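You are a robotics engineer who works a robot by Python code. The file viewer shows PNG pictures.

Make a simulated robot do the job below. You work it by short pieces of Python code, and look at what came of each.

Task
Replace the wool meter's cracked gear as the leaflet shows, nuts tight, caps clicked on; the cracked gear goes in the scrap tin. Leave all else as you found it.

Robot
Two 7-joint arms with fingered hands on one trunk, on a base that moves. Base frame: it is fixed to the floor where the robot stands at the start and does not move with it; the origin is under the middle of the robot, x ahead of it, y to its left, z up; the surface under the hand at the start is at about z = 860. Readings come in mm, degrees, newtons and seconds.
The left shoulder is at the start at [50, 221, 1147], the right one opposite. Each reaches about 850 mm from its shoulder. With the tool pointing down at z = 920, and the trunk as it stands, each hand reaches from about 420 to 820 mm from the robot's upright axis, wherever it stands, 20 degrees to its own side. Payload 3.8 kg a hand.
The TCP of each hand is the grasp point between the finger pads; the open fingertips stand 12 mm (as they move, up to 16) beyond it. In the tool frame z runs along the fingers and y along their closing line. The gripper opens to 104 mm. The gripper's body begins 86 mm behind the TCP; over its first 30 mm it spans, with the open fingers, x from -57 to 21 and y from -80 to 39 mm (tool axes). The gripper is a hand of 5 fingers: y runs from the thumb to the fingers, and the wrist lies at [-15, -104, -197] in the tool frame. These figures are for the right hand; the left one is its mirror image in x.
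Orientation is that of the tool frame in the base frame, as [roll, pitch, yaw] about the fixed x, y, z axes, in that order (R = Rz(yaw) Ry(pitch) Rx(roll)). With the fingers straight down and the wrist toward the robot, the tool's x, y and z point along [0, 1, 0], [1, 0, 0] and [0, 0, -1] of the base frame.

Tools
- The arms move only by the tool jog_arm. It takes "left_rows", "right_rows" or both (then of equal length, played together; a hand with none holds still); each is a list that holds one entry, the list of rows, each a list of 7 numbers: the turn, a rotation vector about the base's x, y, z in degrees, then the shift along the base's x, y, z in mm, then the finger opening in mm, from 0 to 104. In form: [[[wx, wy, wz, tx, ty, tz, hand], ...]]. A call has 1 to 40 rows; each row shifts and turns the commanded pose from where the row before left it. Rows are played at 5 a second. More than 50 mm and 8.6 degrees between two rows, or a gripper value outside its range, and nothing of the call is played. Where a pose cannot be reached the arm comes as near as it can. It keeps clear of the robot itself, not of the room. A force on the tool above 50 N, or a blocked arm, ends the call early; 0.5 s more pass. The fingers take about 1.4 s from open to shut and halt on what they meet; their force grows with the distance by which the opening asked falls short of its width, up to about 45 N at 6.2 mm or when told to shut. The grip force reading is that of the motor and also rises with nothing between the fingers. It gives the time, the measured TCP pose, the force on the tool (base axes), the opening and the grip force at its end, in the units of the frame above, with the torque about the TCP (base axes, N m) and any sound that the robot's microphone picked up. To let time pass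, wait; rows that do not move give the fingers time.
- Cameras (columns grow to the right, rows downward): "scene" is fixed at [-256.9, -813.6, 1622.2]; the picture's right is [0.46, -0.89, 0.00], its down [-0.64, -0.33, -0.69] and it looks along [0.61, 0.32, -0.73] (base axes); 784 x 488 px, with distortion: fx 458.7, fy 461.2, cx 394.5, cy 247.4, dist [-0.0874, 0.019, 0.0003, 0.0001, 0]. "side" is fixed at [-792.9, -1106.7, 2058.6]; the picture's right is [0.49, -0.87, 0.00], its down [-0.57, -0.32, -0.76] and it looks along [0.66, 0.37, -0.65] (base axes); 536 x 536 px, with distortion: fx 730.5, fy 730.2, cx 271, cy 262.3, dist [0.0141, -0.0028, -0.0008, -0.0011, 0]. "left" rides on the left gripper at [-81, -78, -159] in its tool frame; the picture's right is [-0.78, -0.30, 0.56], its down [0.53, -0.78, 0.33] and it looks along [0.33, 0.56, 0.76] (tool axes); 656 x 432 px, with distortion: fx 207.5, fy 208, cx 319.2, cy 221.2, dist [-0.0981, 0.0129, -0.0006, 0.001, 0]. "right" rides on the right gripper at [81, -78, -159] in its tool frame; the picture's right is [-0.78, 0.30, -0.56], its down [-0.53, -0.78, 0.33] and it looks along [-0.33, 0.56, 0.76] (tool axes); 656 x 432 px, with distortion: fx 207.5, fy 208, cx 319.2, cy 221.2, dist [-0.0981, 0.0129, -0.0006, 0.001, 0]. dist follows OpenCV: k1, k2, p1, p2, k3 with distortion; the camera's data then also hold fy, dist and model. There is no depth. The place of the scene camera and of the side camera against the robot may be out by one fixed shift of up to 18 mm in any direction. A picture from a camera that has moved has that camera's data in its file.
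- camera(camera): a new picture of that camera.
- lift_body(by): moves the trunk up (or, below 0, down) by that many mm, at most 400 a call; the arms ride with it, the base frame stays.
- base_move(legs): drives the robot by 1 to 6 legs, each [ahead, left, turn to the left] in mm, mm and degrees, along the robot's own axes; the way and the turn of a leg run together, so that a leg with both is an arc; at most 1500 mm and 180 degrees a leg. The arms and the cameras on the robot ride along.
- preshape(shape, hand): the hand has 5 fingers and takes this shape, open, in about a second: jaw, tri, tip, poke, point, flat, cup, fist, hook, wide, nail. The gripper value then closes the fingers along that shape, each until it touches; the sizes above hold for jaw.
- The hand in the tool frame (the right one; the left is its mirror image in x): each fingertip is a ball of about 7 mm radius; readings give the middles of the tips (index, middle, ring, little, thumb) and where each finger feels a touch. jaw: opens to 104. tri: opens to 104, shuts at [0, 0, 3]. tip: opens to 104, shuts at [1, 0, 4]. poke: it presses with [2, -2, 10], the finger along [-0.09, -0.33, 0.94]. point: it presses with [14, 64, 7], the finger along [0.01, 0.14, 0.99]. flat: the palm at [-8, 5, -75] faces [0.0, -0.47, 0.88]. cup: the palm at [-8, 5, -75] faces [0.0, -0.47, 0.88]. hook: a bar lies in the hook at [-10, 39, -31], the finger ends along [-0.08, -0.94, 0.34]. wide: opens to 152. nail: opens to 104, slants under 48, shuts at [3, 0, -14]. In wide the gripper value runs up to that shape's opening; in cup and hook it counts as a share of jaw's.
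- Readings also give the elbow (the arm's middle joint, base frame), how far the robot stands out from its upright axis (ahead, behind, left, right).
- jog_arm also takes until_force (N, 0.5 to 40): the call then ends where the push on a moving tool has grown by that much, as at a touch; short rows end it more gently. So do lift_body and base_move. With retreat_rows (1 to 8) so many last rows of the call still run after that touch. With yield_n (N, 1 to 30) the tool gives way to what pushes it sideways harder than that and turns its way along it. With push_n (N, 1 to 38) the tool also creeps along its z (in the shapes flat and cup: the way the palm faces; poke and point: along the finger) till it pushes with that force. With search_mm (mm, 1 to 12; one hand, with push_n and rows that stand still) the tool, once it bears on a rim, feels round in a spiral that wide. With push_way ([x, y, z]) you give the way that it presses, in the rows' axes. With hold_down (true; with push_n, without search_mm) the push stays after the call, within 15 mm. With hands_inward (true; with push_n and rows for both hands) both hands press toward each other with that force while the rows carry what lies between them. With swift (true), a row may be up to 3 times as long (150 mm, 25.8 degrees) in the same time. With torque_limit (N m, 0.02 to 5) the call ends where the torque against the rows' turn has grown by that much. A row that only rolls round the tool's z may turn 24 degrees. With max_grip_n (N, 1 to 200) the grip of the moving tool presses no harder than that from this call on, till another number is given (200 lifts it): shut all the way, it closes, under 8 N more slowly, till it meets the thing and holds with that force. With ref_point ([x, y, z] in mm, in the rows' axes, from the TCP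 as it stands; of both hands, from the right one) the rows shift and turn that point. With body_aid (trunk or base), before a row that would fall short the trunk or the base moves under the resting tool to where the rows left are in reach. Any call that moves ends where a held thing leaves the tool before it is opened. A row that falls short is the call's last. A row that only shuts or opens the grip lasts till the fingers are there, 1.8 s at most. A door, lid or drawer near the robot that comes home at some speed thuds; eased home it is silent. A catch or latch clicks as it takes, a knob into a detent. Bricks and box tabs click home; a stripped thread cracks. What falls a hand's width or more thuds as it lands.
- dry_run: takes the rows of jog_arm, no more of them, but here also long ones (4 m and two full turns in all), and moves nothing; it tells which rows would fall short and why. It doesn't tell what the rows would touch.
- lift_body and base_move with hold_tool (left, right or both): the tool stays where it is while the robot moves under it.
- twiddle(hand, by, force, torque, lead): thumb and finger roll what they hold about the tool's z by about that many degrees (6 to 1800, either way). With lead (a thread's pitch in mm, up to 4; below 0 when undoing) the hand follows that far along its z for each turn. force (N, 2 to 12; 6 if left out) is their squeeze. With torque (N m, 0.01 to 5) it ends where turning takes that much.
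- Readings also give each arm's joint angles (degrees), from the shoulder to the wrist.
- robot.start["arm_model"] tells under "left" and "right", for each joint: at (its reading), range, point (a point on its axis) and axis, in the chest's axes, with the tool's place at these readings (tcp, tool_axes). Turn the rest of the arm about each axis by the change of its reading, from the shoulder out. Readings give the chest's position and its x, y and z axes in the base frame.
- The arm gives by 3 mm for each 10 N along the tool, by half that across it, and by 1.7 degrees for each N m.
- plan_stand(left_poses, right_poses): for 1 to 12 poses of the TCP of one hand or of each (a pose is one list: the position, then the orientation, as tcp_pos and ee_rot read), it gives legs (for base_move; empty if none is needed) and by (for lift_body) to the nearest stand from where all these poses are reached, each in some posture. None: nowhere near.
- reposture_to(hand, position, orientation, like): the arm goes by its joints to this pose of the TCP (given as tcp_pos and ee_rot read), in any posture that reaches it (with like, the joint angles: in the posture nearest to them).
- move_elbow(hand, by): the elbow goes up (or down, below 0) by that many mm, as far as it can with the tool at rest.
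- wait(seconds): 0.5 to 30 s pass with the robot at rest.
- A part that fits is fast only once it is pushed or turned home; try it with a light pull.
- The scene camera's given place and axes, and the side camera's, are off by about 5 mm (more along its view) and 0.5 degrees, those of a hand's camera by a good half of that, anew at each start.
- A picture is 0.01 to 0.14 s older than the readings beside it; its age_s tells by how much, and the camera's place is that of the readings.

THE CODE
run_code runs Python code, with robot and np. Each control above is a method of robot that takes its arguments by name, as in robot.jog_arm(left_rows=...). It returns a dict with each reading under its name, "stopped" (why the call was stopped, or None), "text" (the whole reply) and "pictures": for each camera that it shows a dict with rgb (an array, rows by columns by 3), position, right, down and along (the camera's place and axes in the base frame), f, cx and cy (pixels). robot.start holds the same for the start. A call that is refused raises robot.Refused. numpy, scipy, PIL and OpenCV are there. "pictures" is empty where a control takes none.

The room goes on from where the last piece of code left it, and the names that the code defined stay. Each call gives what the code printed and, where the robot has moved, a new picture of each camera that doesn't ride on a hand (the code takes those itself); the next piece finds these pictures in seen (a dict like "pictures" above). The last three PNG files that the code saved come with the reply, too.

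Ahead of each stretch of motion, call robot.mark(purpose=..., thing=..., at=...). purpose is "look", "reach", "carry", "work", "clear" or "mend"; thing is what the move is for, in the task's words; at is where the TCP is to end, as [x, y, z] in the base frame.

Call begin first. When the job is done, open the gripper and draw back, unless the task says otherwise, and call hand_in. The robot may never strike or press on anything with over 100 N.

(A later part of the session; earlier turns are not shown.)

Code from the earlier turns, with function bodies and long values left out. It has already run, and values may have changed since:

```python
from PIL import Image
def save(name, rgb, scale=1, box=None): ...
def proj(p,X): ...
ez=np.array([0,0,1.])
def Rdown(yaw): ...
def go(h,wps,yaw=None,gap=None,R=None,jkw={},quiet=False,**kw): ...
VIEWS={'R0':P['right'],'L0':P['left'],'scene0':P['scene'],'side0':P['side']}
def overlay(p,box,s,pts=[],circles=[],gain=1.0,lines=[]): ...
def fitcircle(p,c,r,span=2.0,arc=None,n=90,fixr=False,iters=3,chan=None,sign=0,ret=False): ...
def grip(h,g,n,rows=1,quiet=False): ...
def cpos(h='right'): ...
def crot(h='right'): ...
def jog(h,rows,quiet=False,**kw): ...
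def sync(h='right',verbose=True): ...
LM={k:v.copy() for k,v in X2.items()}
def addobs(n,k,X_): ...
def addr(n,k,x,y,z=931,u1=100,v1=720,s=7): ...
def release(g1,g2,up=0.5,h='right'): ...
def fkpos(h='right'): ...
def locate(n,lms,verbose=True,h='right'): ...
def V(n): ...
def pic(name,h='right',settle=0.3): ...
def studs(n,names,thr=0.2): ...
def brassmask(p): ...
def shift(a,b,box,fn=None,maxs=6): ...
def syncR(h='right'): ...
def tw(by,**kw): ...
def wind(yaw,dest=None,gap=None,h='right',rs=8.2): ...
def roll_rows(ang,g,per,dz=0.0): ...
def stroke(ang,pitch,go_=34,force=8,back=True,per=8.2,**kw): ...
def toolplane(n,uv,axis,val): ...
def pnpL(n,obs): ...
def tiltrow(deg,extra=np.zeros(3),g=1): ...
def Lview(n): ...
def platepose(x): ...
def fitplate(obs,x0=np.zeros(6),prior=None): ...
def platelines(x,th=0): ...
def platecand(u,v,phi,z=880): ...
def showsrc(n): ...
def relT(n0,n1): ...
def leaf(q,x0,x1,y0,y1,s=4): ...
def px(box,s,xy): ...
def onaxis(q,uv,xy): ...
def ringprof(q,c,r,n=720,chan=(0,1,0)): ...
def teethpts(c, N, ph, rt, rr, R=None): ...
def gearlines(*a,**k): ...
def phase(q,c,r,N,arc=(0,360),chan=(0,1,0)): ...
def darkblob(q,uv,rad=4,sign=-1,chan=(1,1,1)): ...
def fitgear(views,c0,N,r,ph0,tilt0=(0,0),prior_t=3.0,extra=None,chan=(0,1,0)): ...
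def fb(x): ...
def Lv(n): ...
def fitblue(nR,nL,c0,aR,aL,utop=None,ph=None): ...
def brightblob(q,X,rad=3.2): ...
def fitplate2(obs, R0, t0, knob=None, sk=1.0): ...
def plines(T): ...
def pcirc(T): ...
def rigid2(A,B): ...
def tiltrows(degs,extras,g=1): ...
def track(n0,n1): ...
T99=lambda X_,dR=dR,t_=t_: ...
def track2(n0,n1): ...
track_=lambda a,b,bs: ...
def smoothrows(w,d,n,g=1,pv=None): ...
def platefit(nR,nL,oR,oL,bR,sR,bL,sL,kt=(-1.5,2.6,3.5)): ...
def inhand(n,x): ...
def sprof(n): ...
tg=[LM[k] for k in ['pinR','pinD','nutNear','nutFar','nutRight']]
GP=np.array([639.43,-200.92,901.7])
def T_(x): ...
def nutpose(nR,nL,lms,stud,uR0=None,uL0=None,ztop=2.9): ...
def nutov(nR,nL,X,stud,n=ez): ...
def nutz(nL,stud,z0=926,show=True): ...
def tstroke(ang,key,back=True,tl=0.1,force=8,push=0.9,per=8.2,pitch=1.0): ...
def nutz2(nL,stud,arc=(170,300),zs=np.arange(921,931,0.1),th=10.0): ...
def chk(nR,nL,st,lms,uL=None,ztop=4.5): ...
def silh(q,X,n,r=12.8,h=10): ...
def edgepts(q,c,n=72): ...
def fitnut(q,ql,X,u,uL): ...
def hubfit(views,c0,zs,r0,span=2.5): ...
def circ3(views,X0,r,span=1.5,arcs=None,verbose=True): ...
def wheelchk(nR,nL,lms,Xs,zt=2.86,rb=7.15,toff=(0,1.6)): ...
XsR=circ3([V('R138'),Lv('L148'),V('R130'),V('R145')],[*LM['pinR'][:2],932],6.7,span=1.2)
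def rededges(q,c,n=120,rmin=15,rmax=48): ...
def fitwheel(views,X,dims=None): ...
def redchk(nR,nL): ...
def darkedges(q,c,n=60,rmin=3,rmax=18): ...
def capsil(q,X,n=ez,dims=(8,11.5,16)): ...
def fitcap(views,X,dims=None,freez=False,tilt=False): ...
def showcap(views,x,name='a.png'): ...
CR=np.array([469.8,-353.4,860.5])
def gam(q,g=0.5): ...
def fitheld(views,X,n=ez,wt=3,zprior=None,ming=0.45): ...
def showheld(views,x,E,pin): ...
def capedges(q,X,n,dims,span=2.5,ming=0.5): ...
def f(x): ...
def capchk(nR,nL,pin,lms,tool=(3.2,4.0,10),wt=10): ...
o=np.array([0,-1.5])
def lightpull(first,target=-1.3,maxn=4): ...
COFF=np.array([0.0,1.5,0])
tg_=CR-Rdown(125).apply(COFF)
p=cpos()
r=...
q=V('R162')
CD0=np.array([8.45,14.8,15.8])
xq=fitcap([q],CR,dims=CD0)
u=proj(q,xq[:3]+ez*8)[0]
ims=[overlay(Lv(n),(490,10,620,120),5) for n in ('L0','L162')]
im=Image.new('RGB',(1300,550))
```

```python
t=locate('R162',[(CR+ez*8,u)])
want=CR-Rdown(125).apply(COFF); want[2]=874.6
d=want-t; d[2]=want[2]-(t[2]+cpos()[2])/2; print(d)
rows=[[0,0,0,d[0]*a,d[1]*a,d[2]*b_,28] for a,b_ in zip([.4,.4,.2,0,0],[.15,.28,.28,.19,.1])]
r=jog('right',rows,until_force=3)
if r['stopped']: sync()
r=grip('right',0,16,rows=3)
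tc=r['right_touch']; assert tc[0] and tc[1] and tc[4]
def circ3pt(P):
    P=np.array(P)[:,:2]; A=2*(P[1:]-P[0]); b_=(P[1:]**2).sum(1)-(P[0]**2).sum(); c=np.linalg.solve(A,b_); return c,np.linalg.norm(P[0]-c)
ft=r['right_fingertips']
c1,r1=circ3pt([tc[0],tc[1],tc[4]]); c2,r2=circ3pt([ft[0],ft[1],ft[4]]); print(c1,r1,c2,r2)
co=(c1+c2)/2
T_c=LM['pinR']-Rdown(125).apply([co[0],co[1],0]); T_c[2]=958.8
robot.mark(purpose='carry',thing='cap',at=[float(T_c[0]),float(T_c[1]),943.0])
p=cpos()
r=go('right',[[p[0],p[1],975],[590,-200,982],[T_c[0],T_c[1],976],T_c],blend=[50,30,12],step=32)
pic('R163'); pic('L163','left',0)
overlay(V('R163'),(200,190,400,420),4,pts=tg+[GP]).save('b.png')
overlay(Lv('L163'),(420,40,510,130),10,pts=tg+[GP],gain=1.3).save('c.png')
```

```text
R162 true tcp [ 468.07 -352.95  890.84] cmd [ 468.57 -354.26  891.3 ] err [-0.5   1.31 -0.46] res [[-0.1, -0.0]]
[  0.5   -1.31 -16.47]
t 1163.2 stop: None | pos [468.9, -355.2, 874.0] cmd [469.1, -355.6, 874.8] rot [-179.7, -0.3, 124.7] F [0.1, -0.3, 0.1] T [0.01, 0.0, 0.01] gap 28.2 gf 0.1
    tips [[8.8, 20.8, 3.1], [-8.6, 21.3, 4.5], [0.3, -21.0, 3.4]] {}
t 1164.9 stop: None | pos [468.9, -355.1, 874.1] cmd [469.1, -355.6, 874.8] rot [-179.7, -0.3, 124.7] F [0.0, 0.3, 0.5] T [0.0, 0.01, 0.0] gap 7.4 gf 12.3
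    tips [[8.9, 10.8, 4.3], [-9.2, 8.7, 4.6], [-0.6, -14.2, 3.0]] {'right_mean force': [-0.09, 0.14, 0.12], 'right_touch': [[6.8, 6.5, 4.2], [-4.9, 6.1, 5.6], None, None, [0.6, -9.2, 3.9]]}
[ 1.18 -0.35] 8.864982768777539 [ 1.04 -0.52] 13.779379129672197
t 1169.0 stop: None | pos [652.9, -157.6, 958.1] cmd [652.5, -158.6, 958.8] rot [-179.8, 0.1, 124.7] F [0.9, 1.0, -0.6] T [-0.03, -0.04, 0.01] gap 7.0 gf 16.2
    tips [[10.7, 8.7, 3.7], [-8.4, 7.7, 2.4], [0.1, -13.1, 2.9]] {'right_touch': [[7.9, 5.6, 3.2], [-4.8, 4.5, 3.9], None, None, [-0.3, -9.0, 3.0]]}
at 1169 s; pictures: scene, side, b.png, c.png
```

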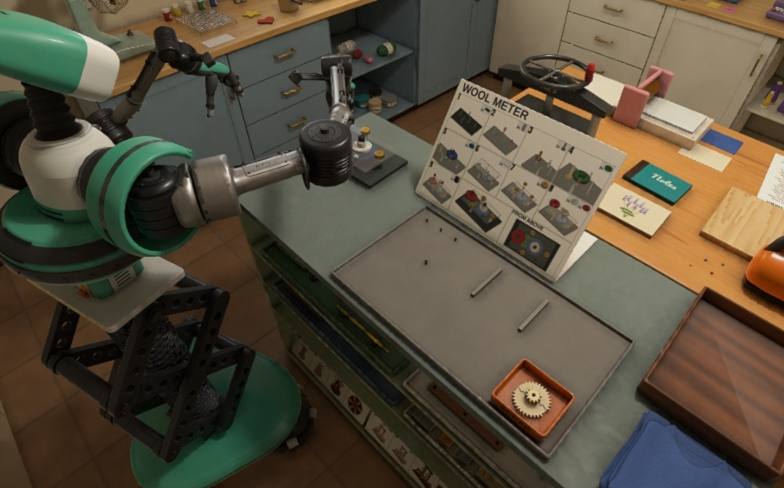

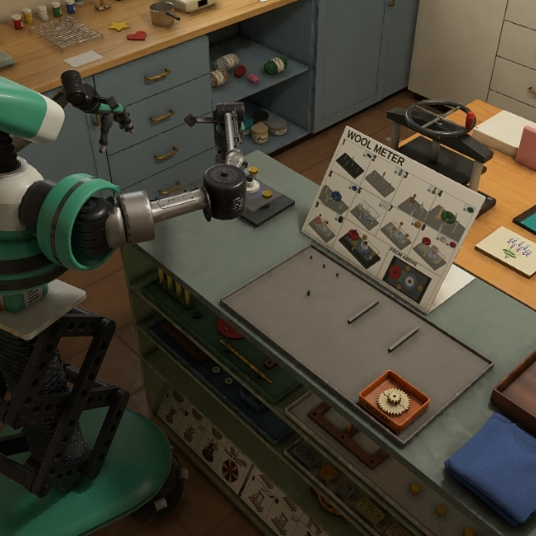

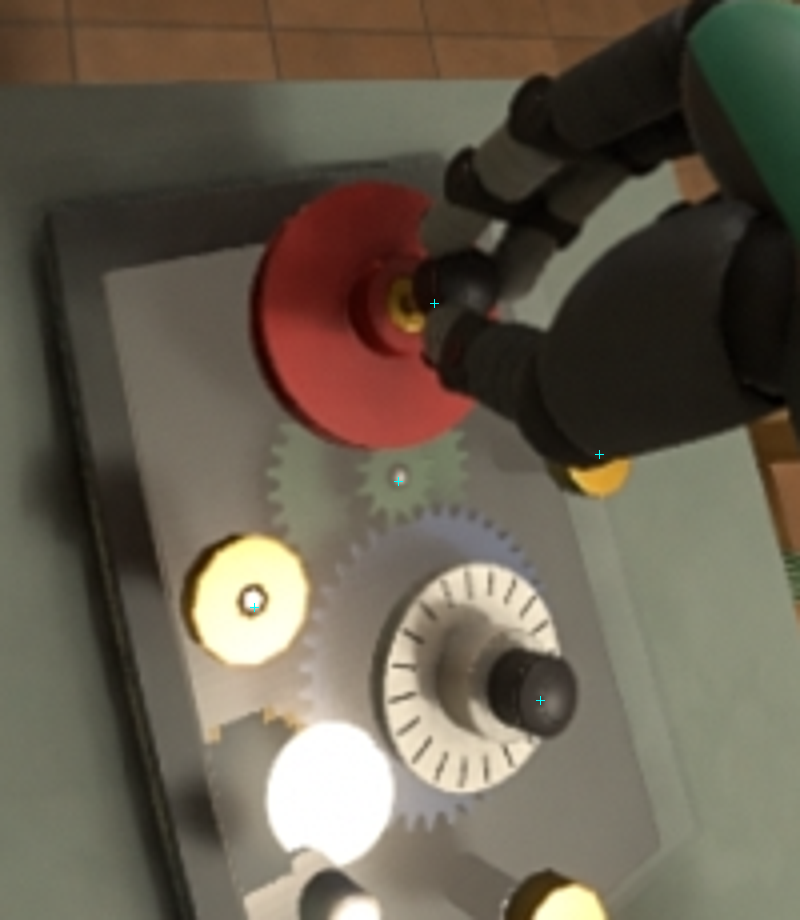

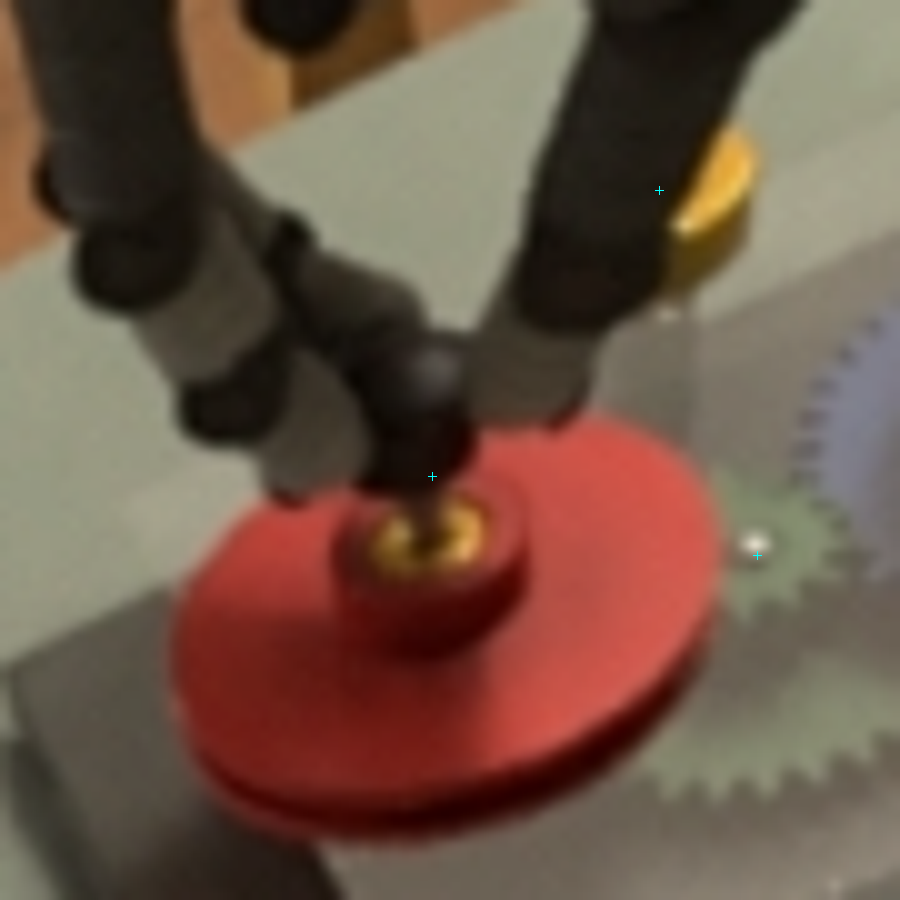

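```python
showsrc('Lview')
def Lreg(n,ref='L143',boxes=((420,100,470,150),(505,85,545,125))):
    return Lv(n)
b=(200,190)
q=V('R163')
obs=[(GP,darkblob(q,px(b,4,(399,477)),2.3,1)),(LM['nutNear'],darkblob(q,px(b,4,(253,600)),2.3,1))]
t=locate('R163',obs); q=V('R163'); ql=Lv('L163')
print('sleeve R view',fitcircle(q,XsR,6.7,span=1.5,arc=(100,260),fixr=True)[0], 'hub',fitcircle(q,[*XsR[:2],932.8],12.3,span=1.5,arc=(100,260),fixr=True)[0])
for n in ('L143','L155','L162','L163'):
    q_=Lv(n); print(n,[ (darkblob(q_,proj(q_,X_)[0],2.3,1)-proj(q_,X_)[0]).round(2) for X_ in (GP,LM['nutNear'],LM['pinR'])], fitcircle(q_,XsR,6.7,span=1.5,fixr=True)[0].round(2))
xc,E=fitheld([q,ql],t+crot().apply([1.5,-0.8,11]),wt=10,ming=0.6); showheld([q,ql],xc,E,LM['pinR'])
print('off pin',(xc[:3]-LM['pinR']).round(2),'tool',crot().inv().apply(xc[:3]-t).round(2))
```

```text
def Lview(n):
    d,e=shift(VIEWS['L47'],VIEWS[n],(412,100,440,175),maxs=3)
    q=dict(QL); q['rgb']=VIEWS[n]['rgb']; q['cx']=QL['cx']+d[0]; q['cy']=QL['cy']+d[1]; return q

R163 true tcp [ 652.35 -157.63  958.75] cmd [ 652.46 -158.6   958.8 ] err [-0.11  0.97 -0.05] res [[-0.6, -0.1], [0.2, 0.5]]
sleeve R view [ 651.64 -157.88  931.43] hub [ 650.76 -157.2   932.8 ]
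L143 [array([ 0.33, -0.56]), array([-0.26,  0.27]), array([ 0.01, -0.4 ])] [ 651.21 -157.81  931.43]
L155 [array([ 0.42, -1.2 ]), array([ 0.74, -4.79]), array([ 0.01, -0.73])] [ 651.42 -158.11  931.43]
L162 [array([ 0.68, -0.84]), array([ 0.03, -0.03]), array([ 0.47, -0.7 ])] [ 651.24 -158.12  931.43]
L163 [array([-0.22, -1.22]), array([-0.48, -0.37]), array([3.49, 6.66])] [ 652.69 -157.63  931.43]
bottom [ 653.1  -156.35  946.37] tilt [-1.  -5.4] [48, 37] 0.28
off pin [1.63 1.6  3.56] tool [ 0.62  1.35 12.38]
at 1169 s; pictures: a.png
```

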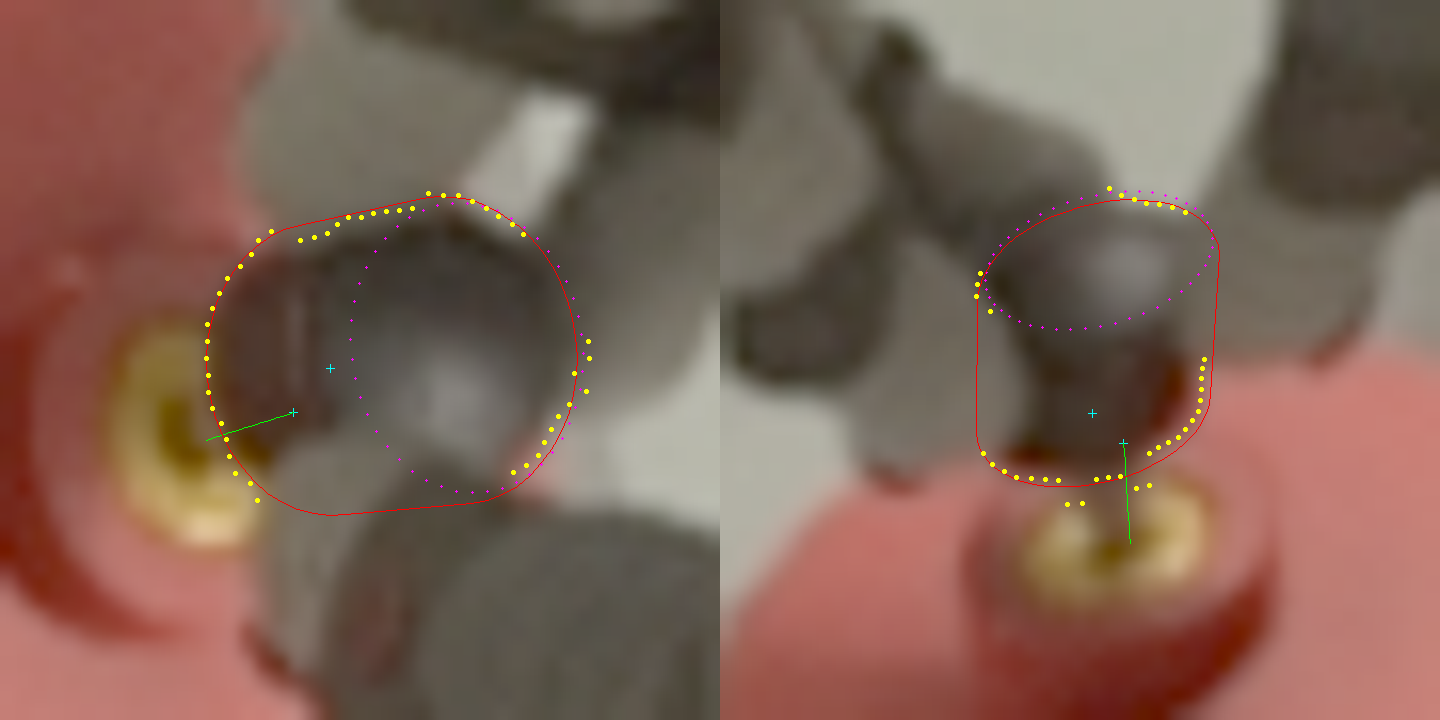

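```python
def Lr(n):
    d,e=shift(VIEWS['L143'],VIEWS[n],(508,90,544,120),maxs=3); d2,e2=shift(VIEWS['L143'],VIEWS[n],(385,60,420,120),maxs=3)
    q0=Lv('L143'); q=dict(q0); q['rgb']=VIEWS[n]['rgb']; print('reg',np.round(d,2),np.round(d2,2)); dd=(np.array(d)+np.array(d2))/2
    q['cx']=q0['cx']+dd[0]; q['cy']=q0['cy']+dd[1]; return q
ql=Lr('L163')
for wt in (40,10):
    xc,E=fitheld([q,ql],t+crot().apply([1.5,-0.8,11]),wt=wt,ming=0.6); showheld([q,ql],xc,E,LM['pinR'])
    print('off pin',(xc[:3]-LM['pinR']).round(2),'tool',crot().inv().apply(xc[:3]-t).round(2))
tc=r['right_touch']; ft=r['right_fingertips']
print(circ3pt([tc[0],tc[1],tc[4]]),circ3pt([ft[0],ft[1],ft[4]]))
```

```text
reg [ 0.35 -0.37] [ 0.09 -0.32]
bottom [ 653.11 -156.68  945.96] tilt [-0.1 -3.7] [49, 38] 0.23
off pin [1.64 1.27 3.14] tool [ 0.34  1.17 12.79]
bottom [ 653.19 -156.74  946.02] tilt [-1.9 -2.8] [49, 38] 0.28
off pin [1.73 1.21 3.21] tool [ 0.25  1.2  12.73]
(array([ 2.05, -0.72]), np.float64(8.609930079904327)) (array([ 1.6 , -0.35]), np.float64(12.83649427091023))
at 1169 s; pictures: a.png
```

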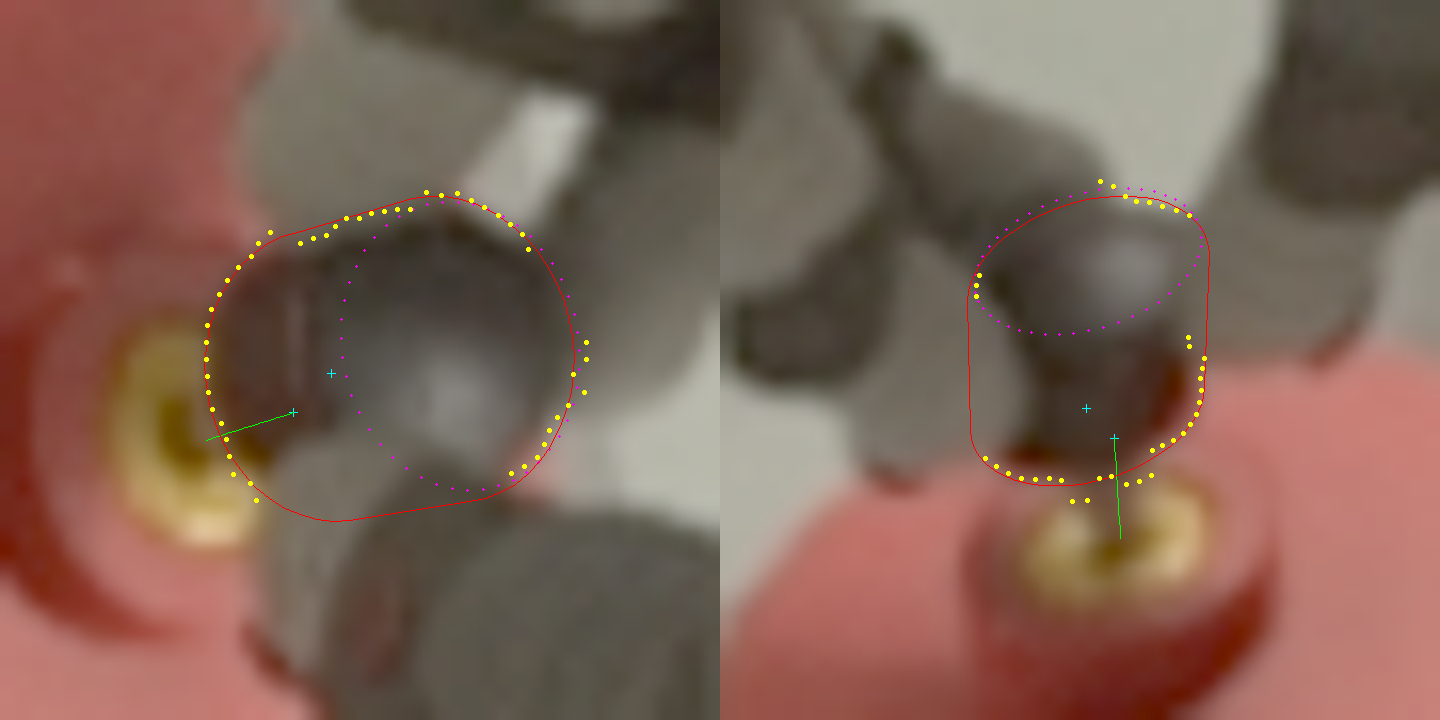

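```python
rows=[[0,0,0,-1.0,-1.2,-0.5,0]]+[[0,0,0,0,0,-1.2,0]]*10
r=jog('right',rows,until_force=3.5)
print(r.get('heard'))
sync()
pic('R164'); pic('L164','left',0)
def capchk2(nR,nL,tool=(0.8,0.6,12)):
    q=V(nR); obs=[(X_,darkblob(q,proj(q,X_)[0]+[0,-1],2.3,1)) for X_ in (GP,LM['nutNear'])]
    t=locate(nR,obs); q=V(nR); ql=Lr(nL)
    xc,E=fitheld([q,ql],t+crot().apply(tool),wt=20,ming=0.6); showheld([q,ql],xc,E,LM['pinR'])
    print('off pin',(xc[:3]-LM['pinR']).round(2),'tool',crot().inv().apply(xc[:3]-t).round(2)); return xc,t
xc,t=capchk2('R164','L164')
```

```text
t 1171.6 stop: None | pos [652.4, -159.4, 946.8] cmd [651.5, -159.8, 946.3] rot [-179.9, 0.1, 124.7] F [1.2, 0.9, 0.4] T [0.02, -0.02, 0.01] gap 6.8 gf 15.5
    tips [[9.3, 9.7, 5.1], [-7.8, 8.9, 3.9], [0.8, -13.6, 3.1]] {'right_touch': [[6.9, 7.4, 4.0], [-4.8, 6.1, 5.3], None, None, [1.0, -8.9, 2.6]]}
None
sync [ 0.23  0.06 -0.36] -> [ 651.69 -159.74  945.94]
R164 true tcp [ 651.9  -159.21  947.13] cmd [ 651.69 -159.74  945.94] err [0.21 0.53 1.19] res [[-0.7, -0.1], [0.2, 0.2]]
reg [0.3  0.02] [ 0.11 -0.14]
bottom [ 652.65 -158.49  934.23] tilt [0. 0.] [37, 19] 0.26
off pin [ 1.18 -0.55 -8.58] tool [ 0.16  1.02 12.9 ]
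at 1172 s; pictures: scene, side, a.png
```

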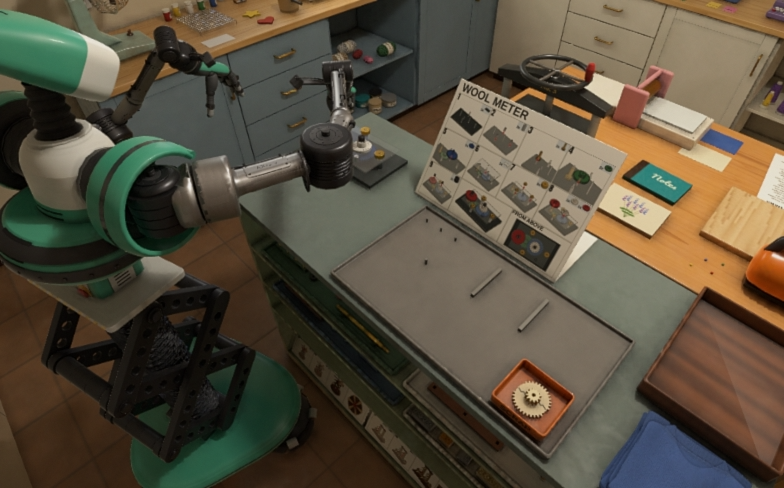

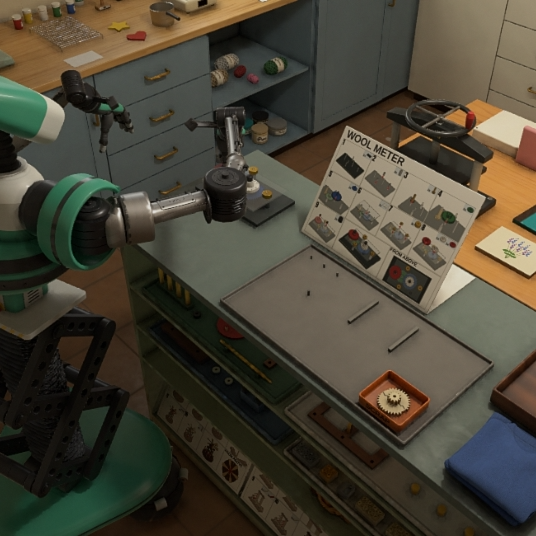

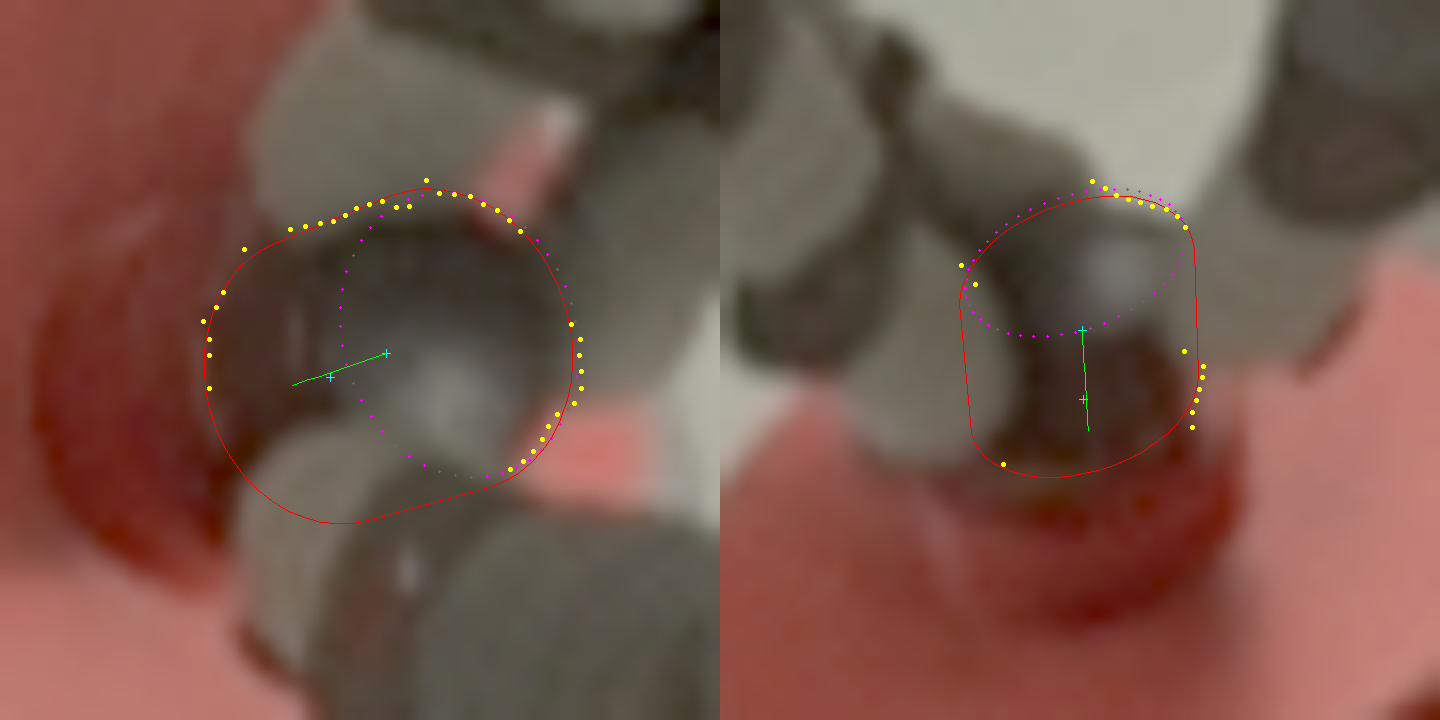

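```python
robot.mark(purpose='work',thing='cap',at=[651.7,-159.7,943.0])
r=jog('right',[[0,0,0,0,0,-0.8,0]]*9,until_force=12)
print('heard',r.get('heard'))
sync()
pic('R165'); pic('L165','left',0)
xc,t=capchk2('R165','L165')
```

```text
t 1173.6 stop: None | pos [652.2, -158.6, 944.5] cmd [651.7, -159.7, 938.7] rot [179.8, 0.2, 124.8] F [2.3, -0.5, 6.4] T [-0.01, -0.01, 0.02] gap 8.1 gf 15.3
    tips [[7.5, 8.7, 3.5], [-9.2, 8.8, 3.5], [0.0, -14.0, 1.7]] {'right_touch': [[5.9, 7.1, 4.4], [-5.3, 6.0, 6.6], None, None, [-0.8, -8.9, 1.9]]}
heard None
sync [-0.01  0.28 -0.33] -> [ 651.68 -159.46  938.41]
R165 true tcp [ 652.14 -158.76  944.68] cmd [ 651.68 -159.46  938.41] err [0.46 0.7  6.27] res [[-0.6, -0.6], [0.8, 0.5]]
reg [-0.21 -0.06] [0.05 0.08]
bottom [ 653.95 -158.52  933.14] tilt [-7.8 -0.9] [36, 25] 0.28
off pin [ 2.49 -0.58 -9.67] tool [-0.85  1.62 11.54]
at 1174 s; pictures: scene, side, a.png
```

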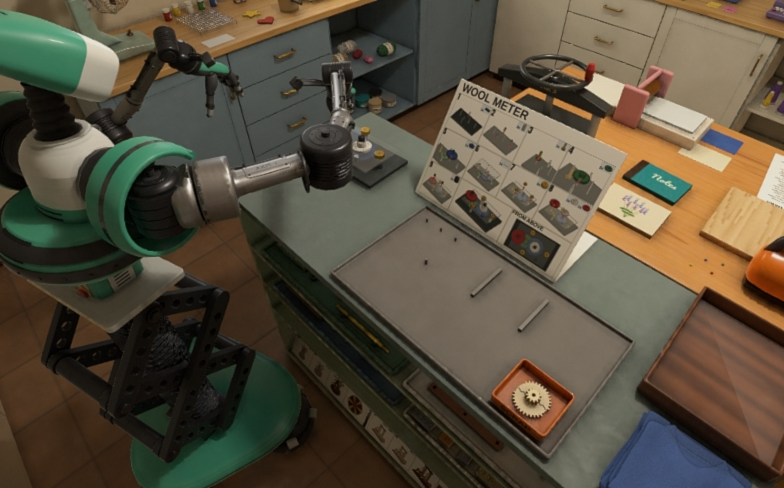

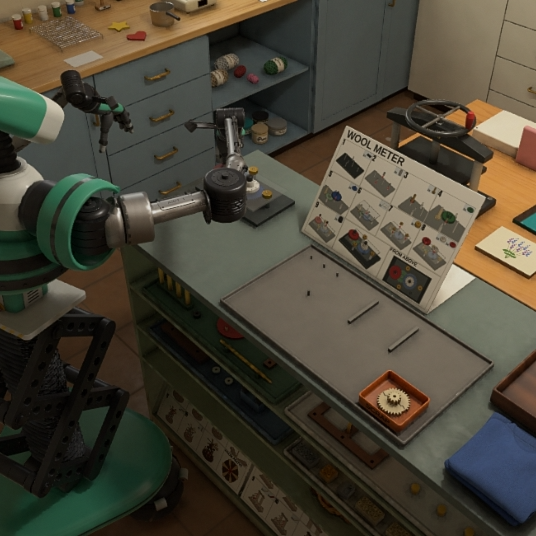

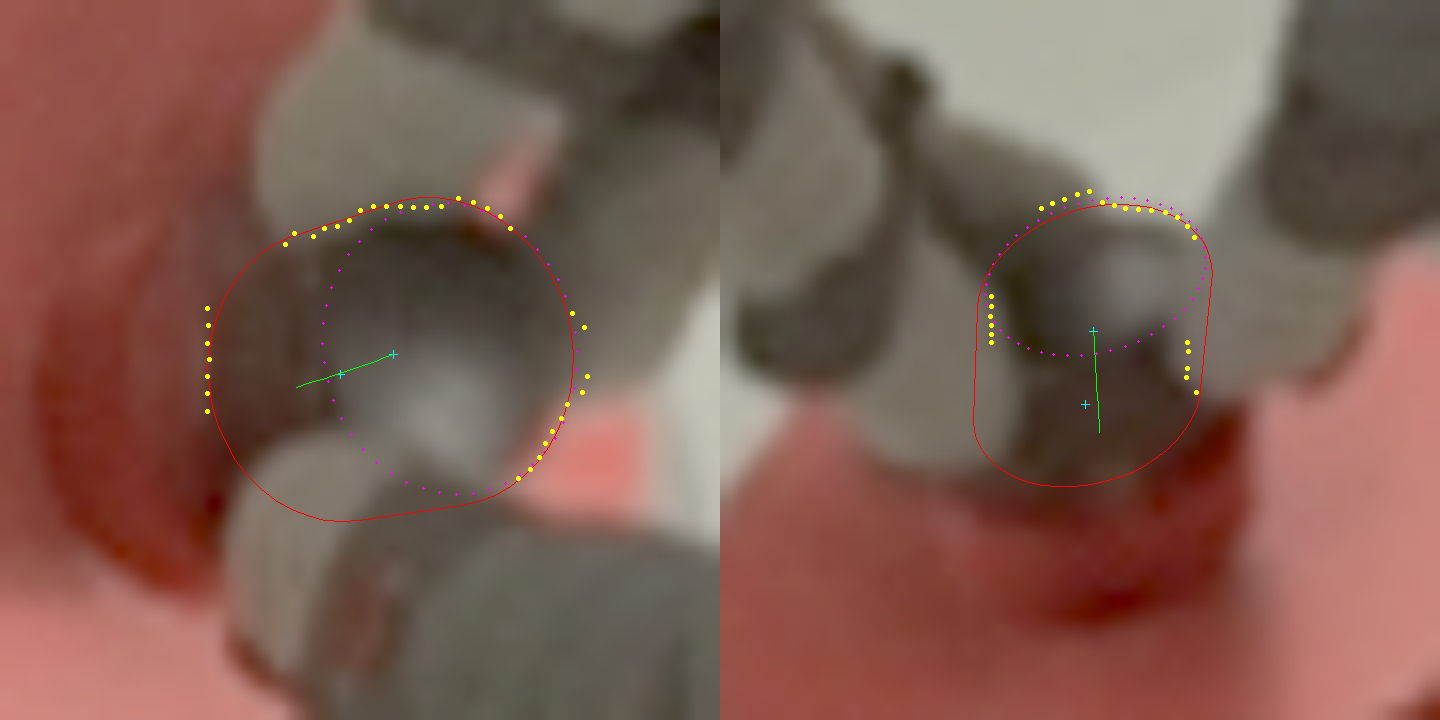

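```python
r=jog('right',[[0,0,0,0.3,0,-0.8,0]]*2+[[0,0,0,0,0,-0.8,0]]*3,until_force=8)
print('heard',r.get('heard'))
sync()
pic('R166'); pic('L166','left',0)
xc,t=capchk2('R166','L166')
```

```text
t 1175.1 stop: None | pos [653.2, -159.6, 943.8] cmd [652.3, -159.5, 934.4] rot [179.6, 0.3, 124.7] F [-0.4, 1.5, 11.6] T [0.04, -0.03, -0.03] gap 8.2 gf 16.0
    tips [[8.1, 9.3, 4.3], [-8.5, 7.8, 3.1], [0.0, -14.0, 1.7]] {'right_touch': [[6.3, 6.6, 4.5], [-5.3, 5.4, 6.1], None, None, [-0.2, -9.2, 1.1]], 'heard': 'snap'}
heard snap
sync [-0.29 -0.22  0.28] -> [ 651.99 -159.68  934.69]
R166 true tcp [ 653.08 -158.53  943.34] cmd [ 651.99 -159.68  934.69] err [1.09 1.15 8.65] res [[-1.0, -0.4], [0.3, 0.1]]
reg [-0.54 -0.03] [0.05 0.19]
bottom [ 653.33 -158.57  932.67] tilt [-0.5  0.1] [36, 19] 0.2
off pin [  1.87  -0.63 -10.15] tool [-0.17  0.18 10.67]
at 1175 s; pictures: scene, side, a.png
```

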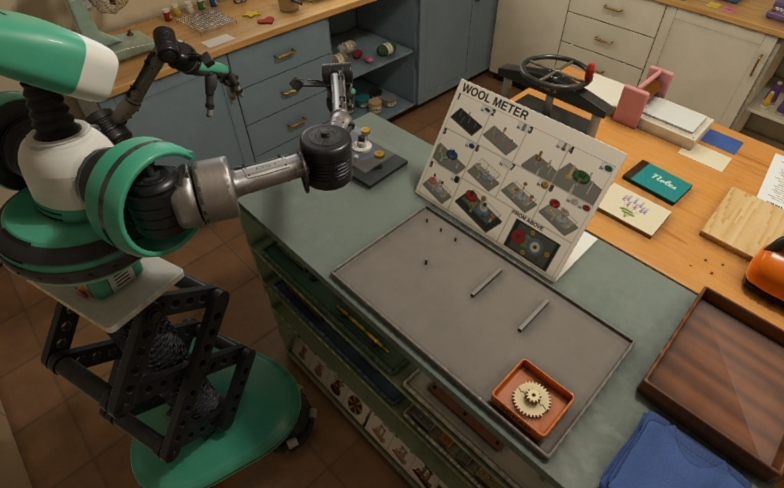

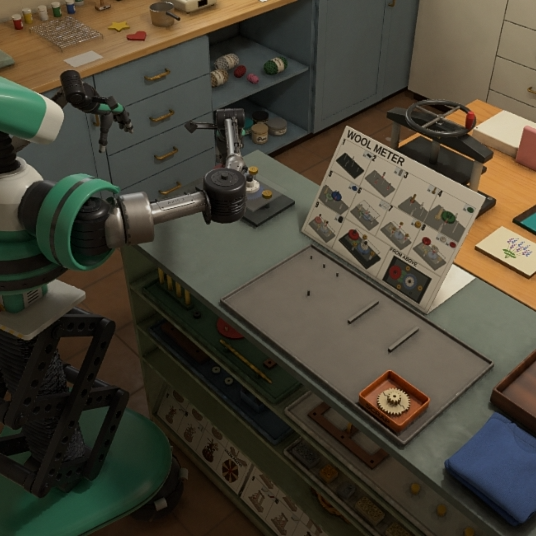

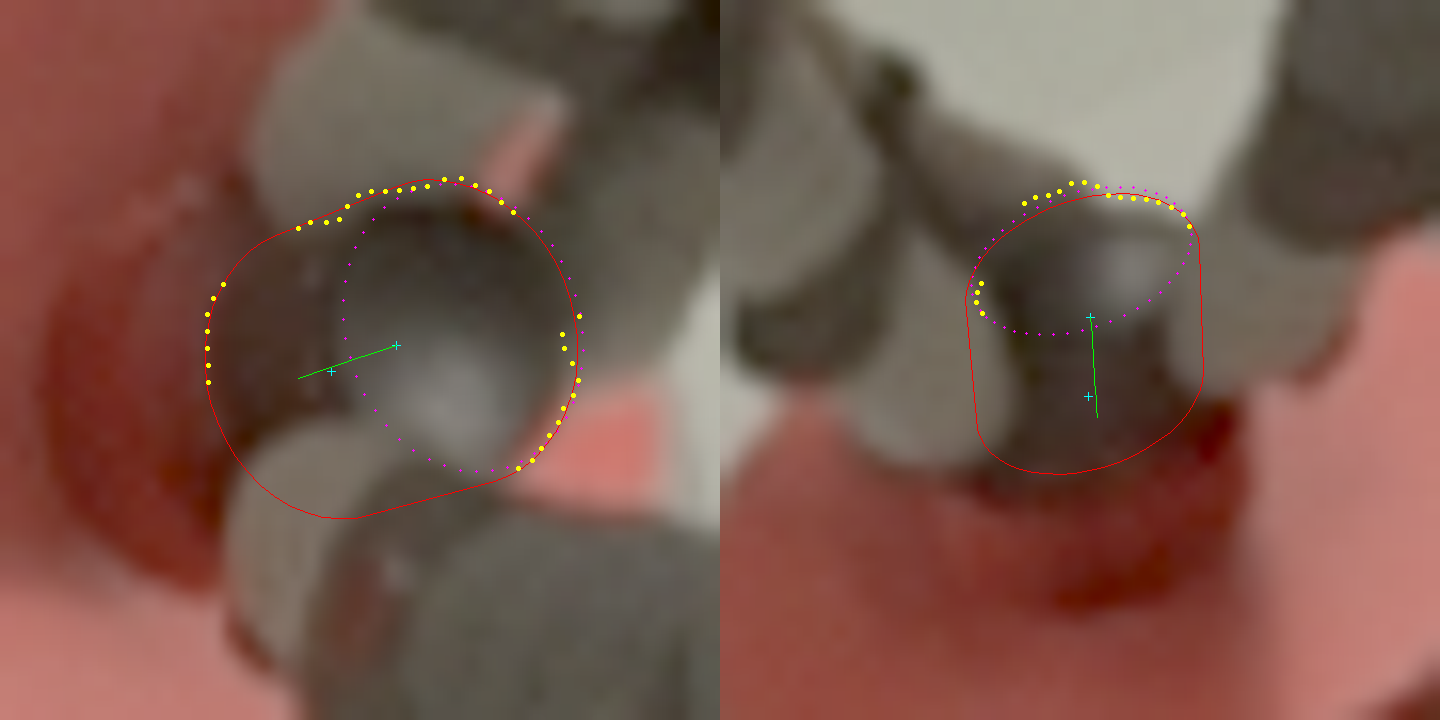

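```python
r=lightpull(8.5,maxn=5)
```

```text
[-0.09, 2.21, 1.02] [651.9, -157.9, 945.6] None
[-0.86, 2.44, 0.65] [652.1, -158.0, 945.7] None
[0.34, 3.33, -0.96] [651.7, -157.8, 945.8] None
[1.19, 3.79, -2.07] [651.7, -158.0, 945.9] None
at 1179 s; pictures: scene, side
```

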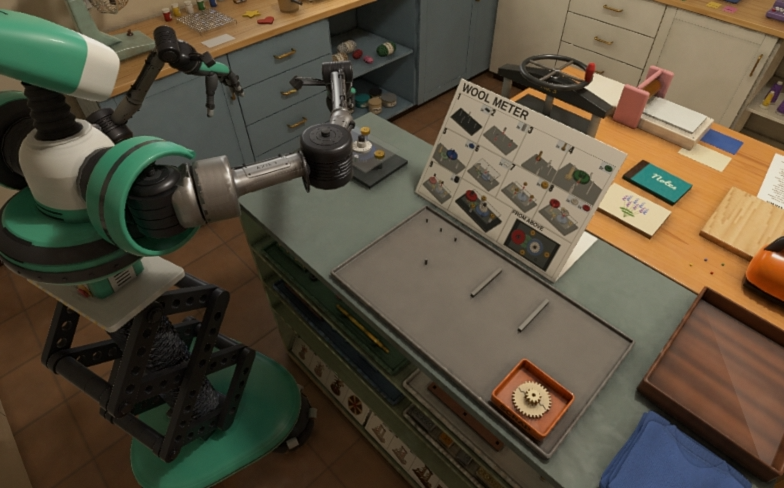

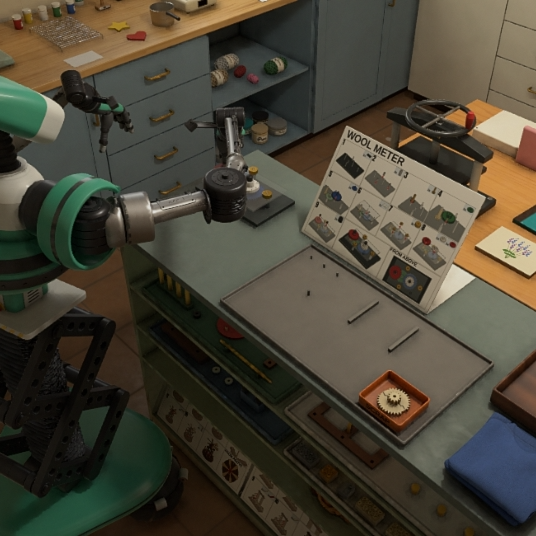

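```python
END=np.array([480.0,-270.0,1030.0])
robot.mark(purpose='clear',thing='cap',at=[float(v) for v in END])
r=jog('right',[[0,0,0,0.3,1.3,-0.8,20],[0,0,0,0,0,0.8,32]],quiet=True); print(r.get('heard'))
p=cpos()
r=go('right',[[p[0],p[1],1005],END],yaw=110,gap=104,rot_range=(0.2,1),gap_range=(0.15,0.9),blend=30,step=34)
pic('R167'); pic('L167','left',0)
ims=[overlay(Lv(n),(410,0,656,180),3) for n in ('L0','L167')]
im=Image.new('RGB',(1476,540)); im.paste(ims[0],(0,0)); im.paste(ims[1],(738,0)); im.save('a.png')
q=V('R167'); c=proj(q,[630,-230,920])[0].astype(int); save('b.png',VIEWS['R167']['rgb'],5,(c[0]-100,c[1]-110,c[0]+100,c[1]+100))
sc=robot.camera(camera='scene')['pictures']['scene']['rgb']; s0=robot.start['pictures']['scene']['rgb']
im=Image.new('RGB',(784,976)); im.paste(Image.fromarray(np.asarray(s0)),(0,0)); im.paste(Image.fromarray(np.asarray(sc)),(0,488)); im.save('c.png')
```

```text
None
t 1183.6 stop: None | pos [479.3, -269.9, 1030.6] cmd [480.0, -270.0, 1030.0] rot [179.9, 0.2, 109.9] F [0.7, -0.8, -0.4] T [0.01, 0.0, 0.0] gap 95.2 gf 0.1
    tips [[9.2, 58.8, 3.5], [-8.2, 58.8, 3.6], [-0.3, -58.9, 1.2]] {}
at 1185 s; pictures: scene, side, a.png, b.png, c.png
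```

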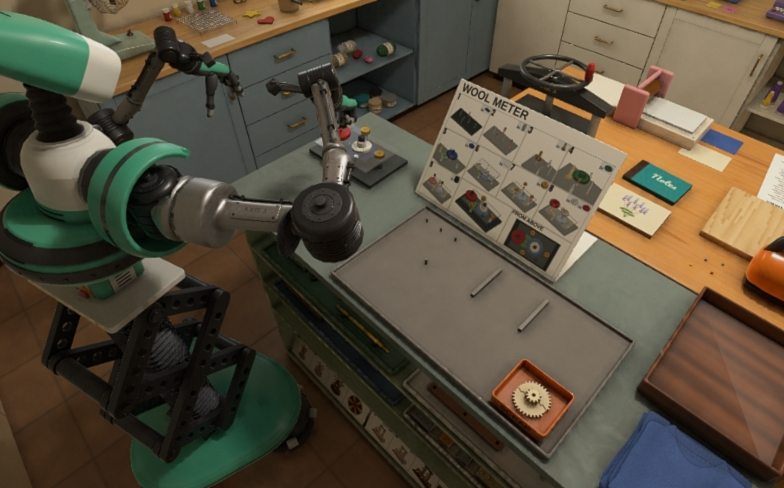

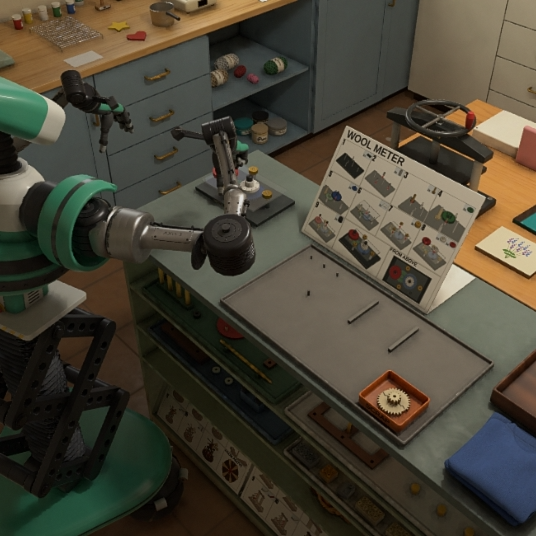

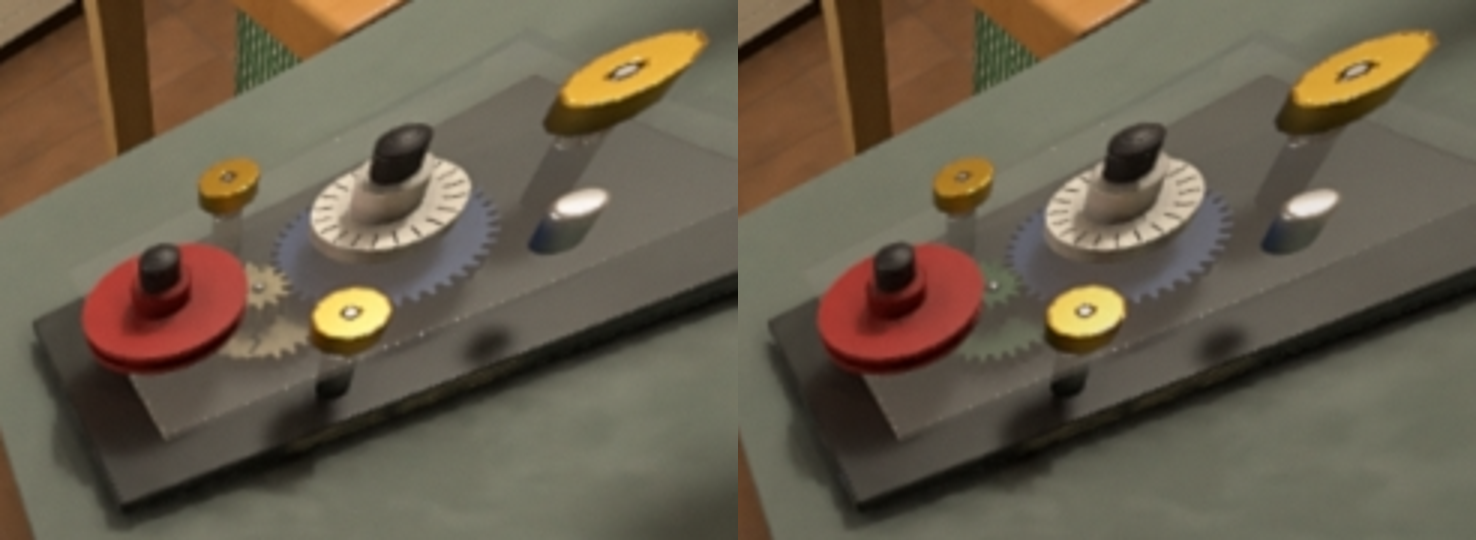

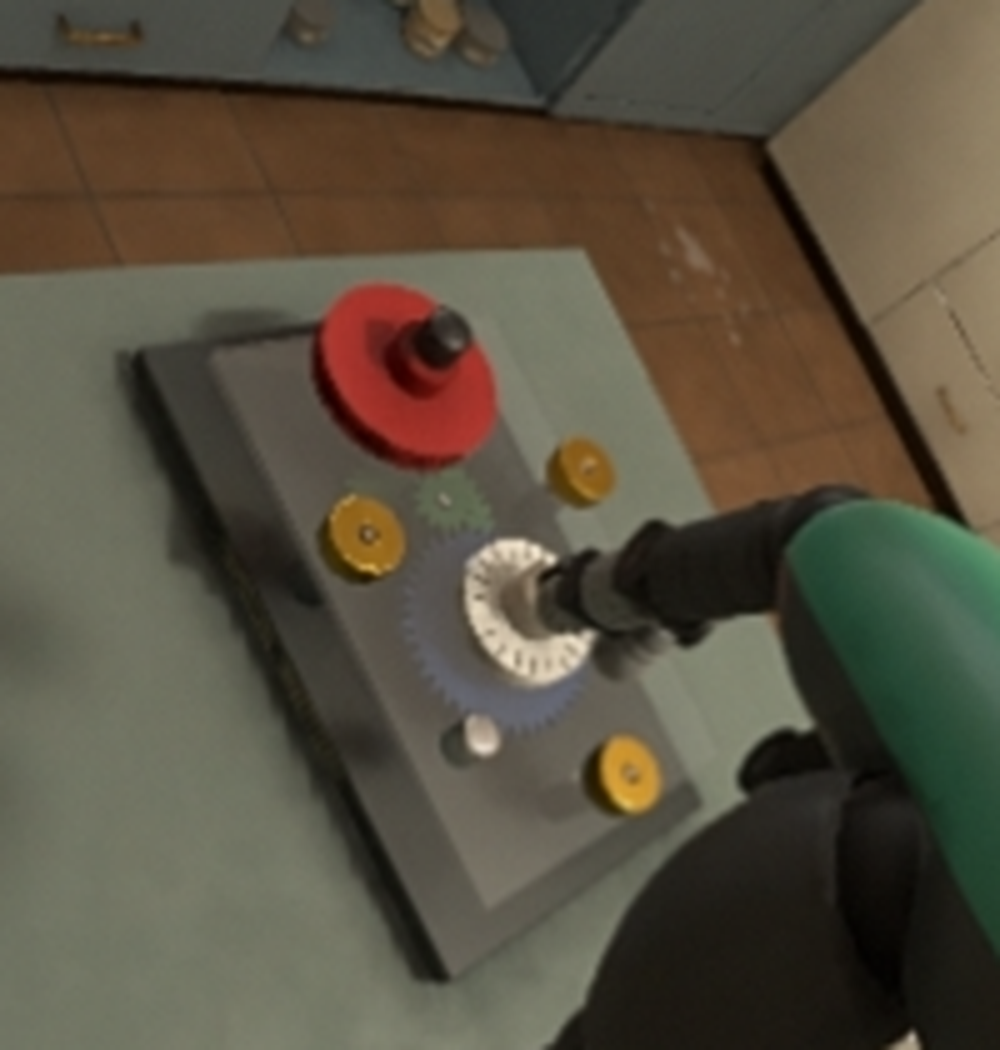

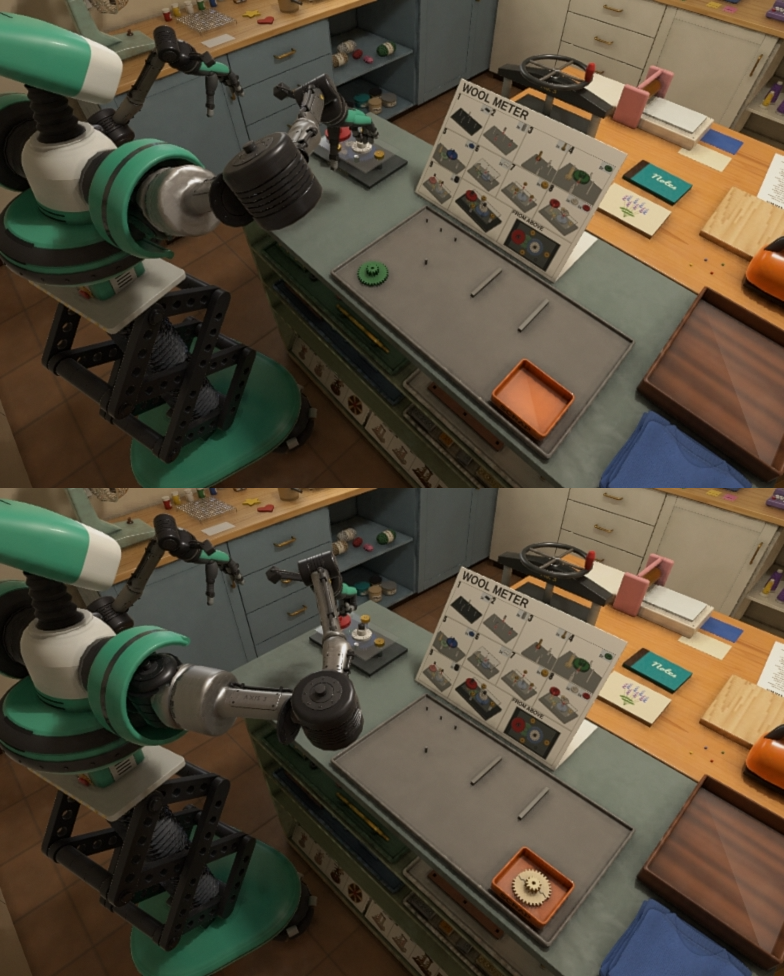

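Request:
hand_in()

```text
Handed in.
```

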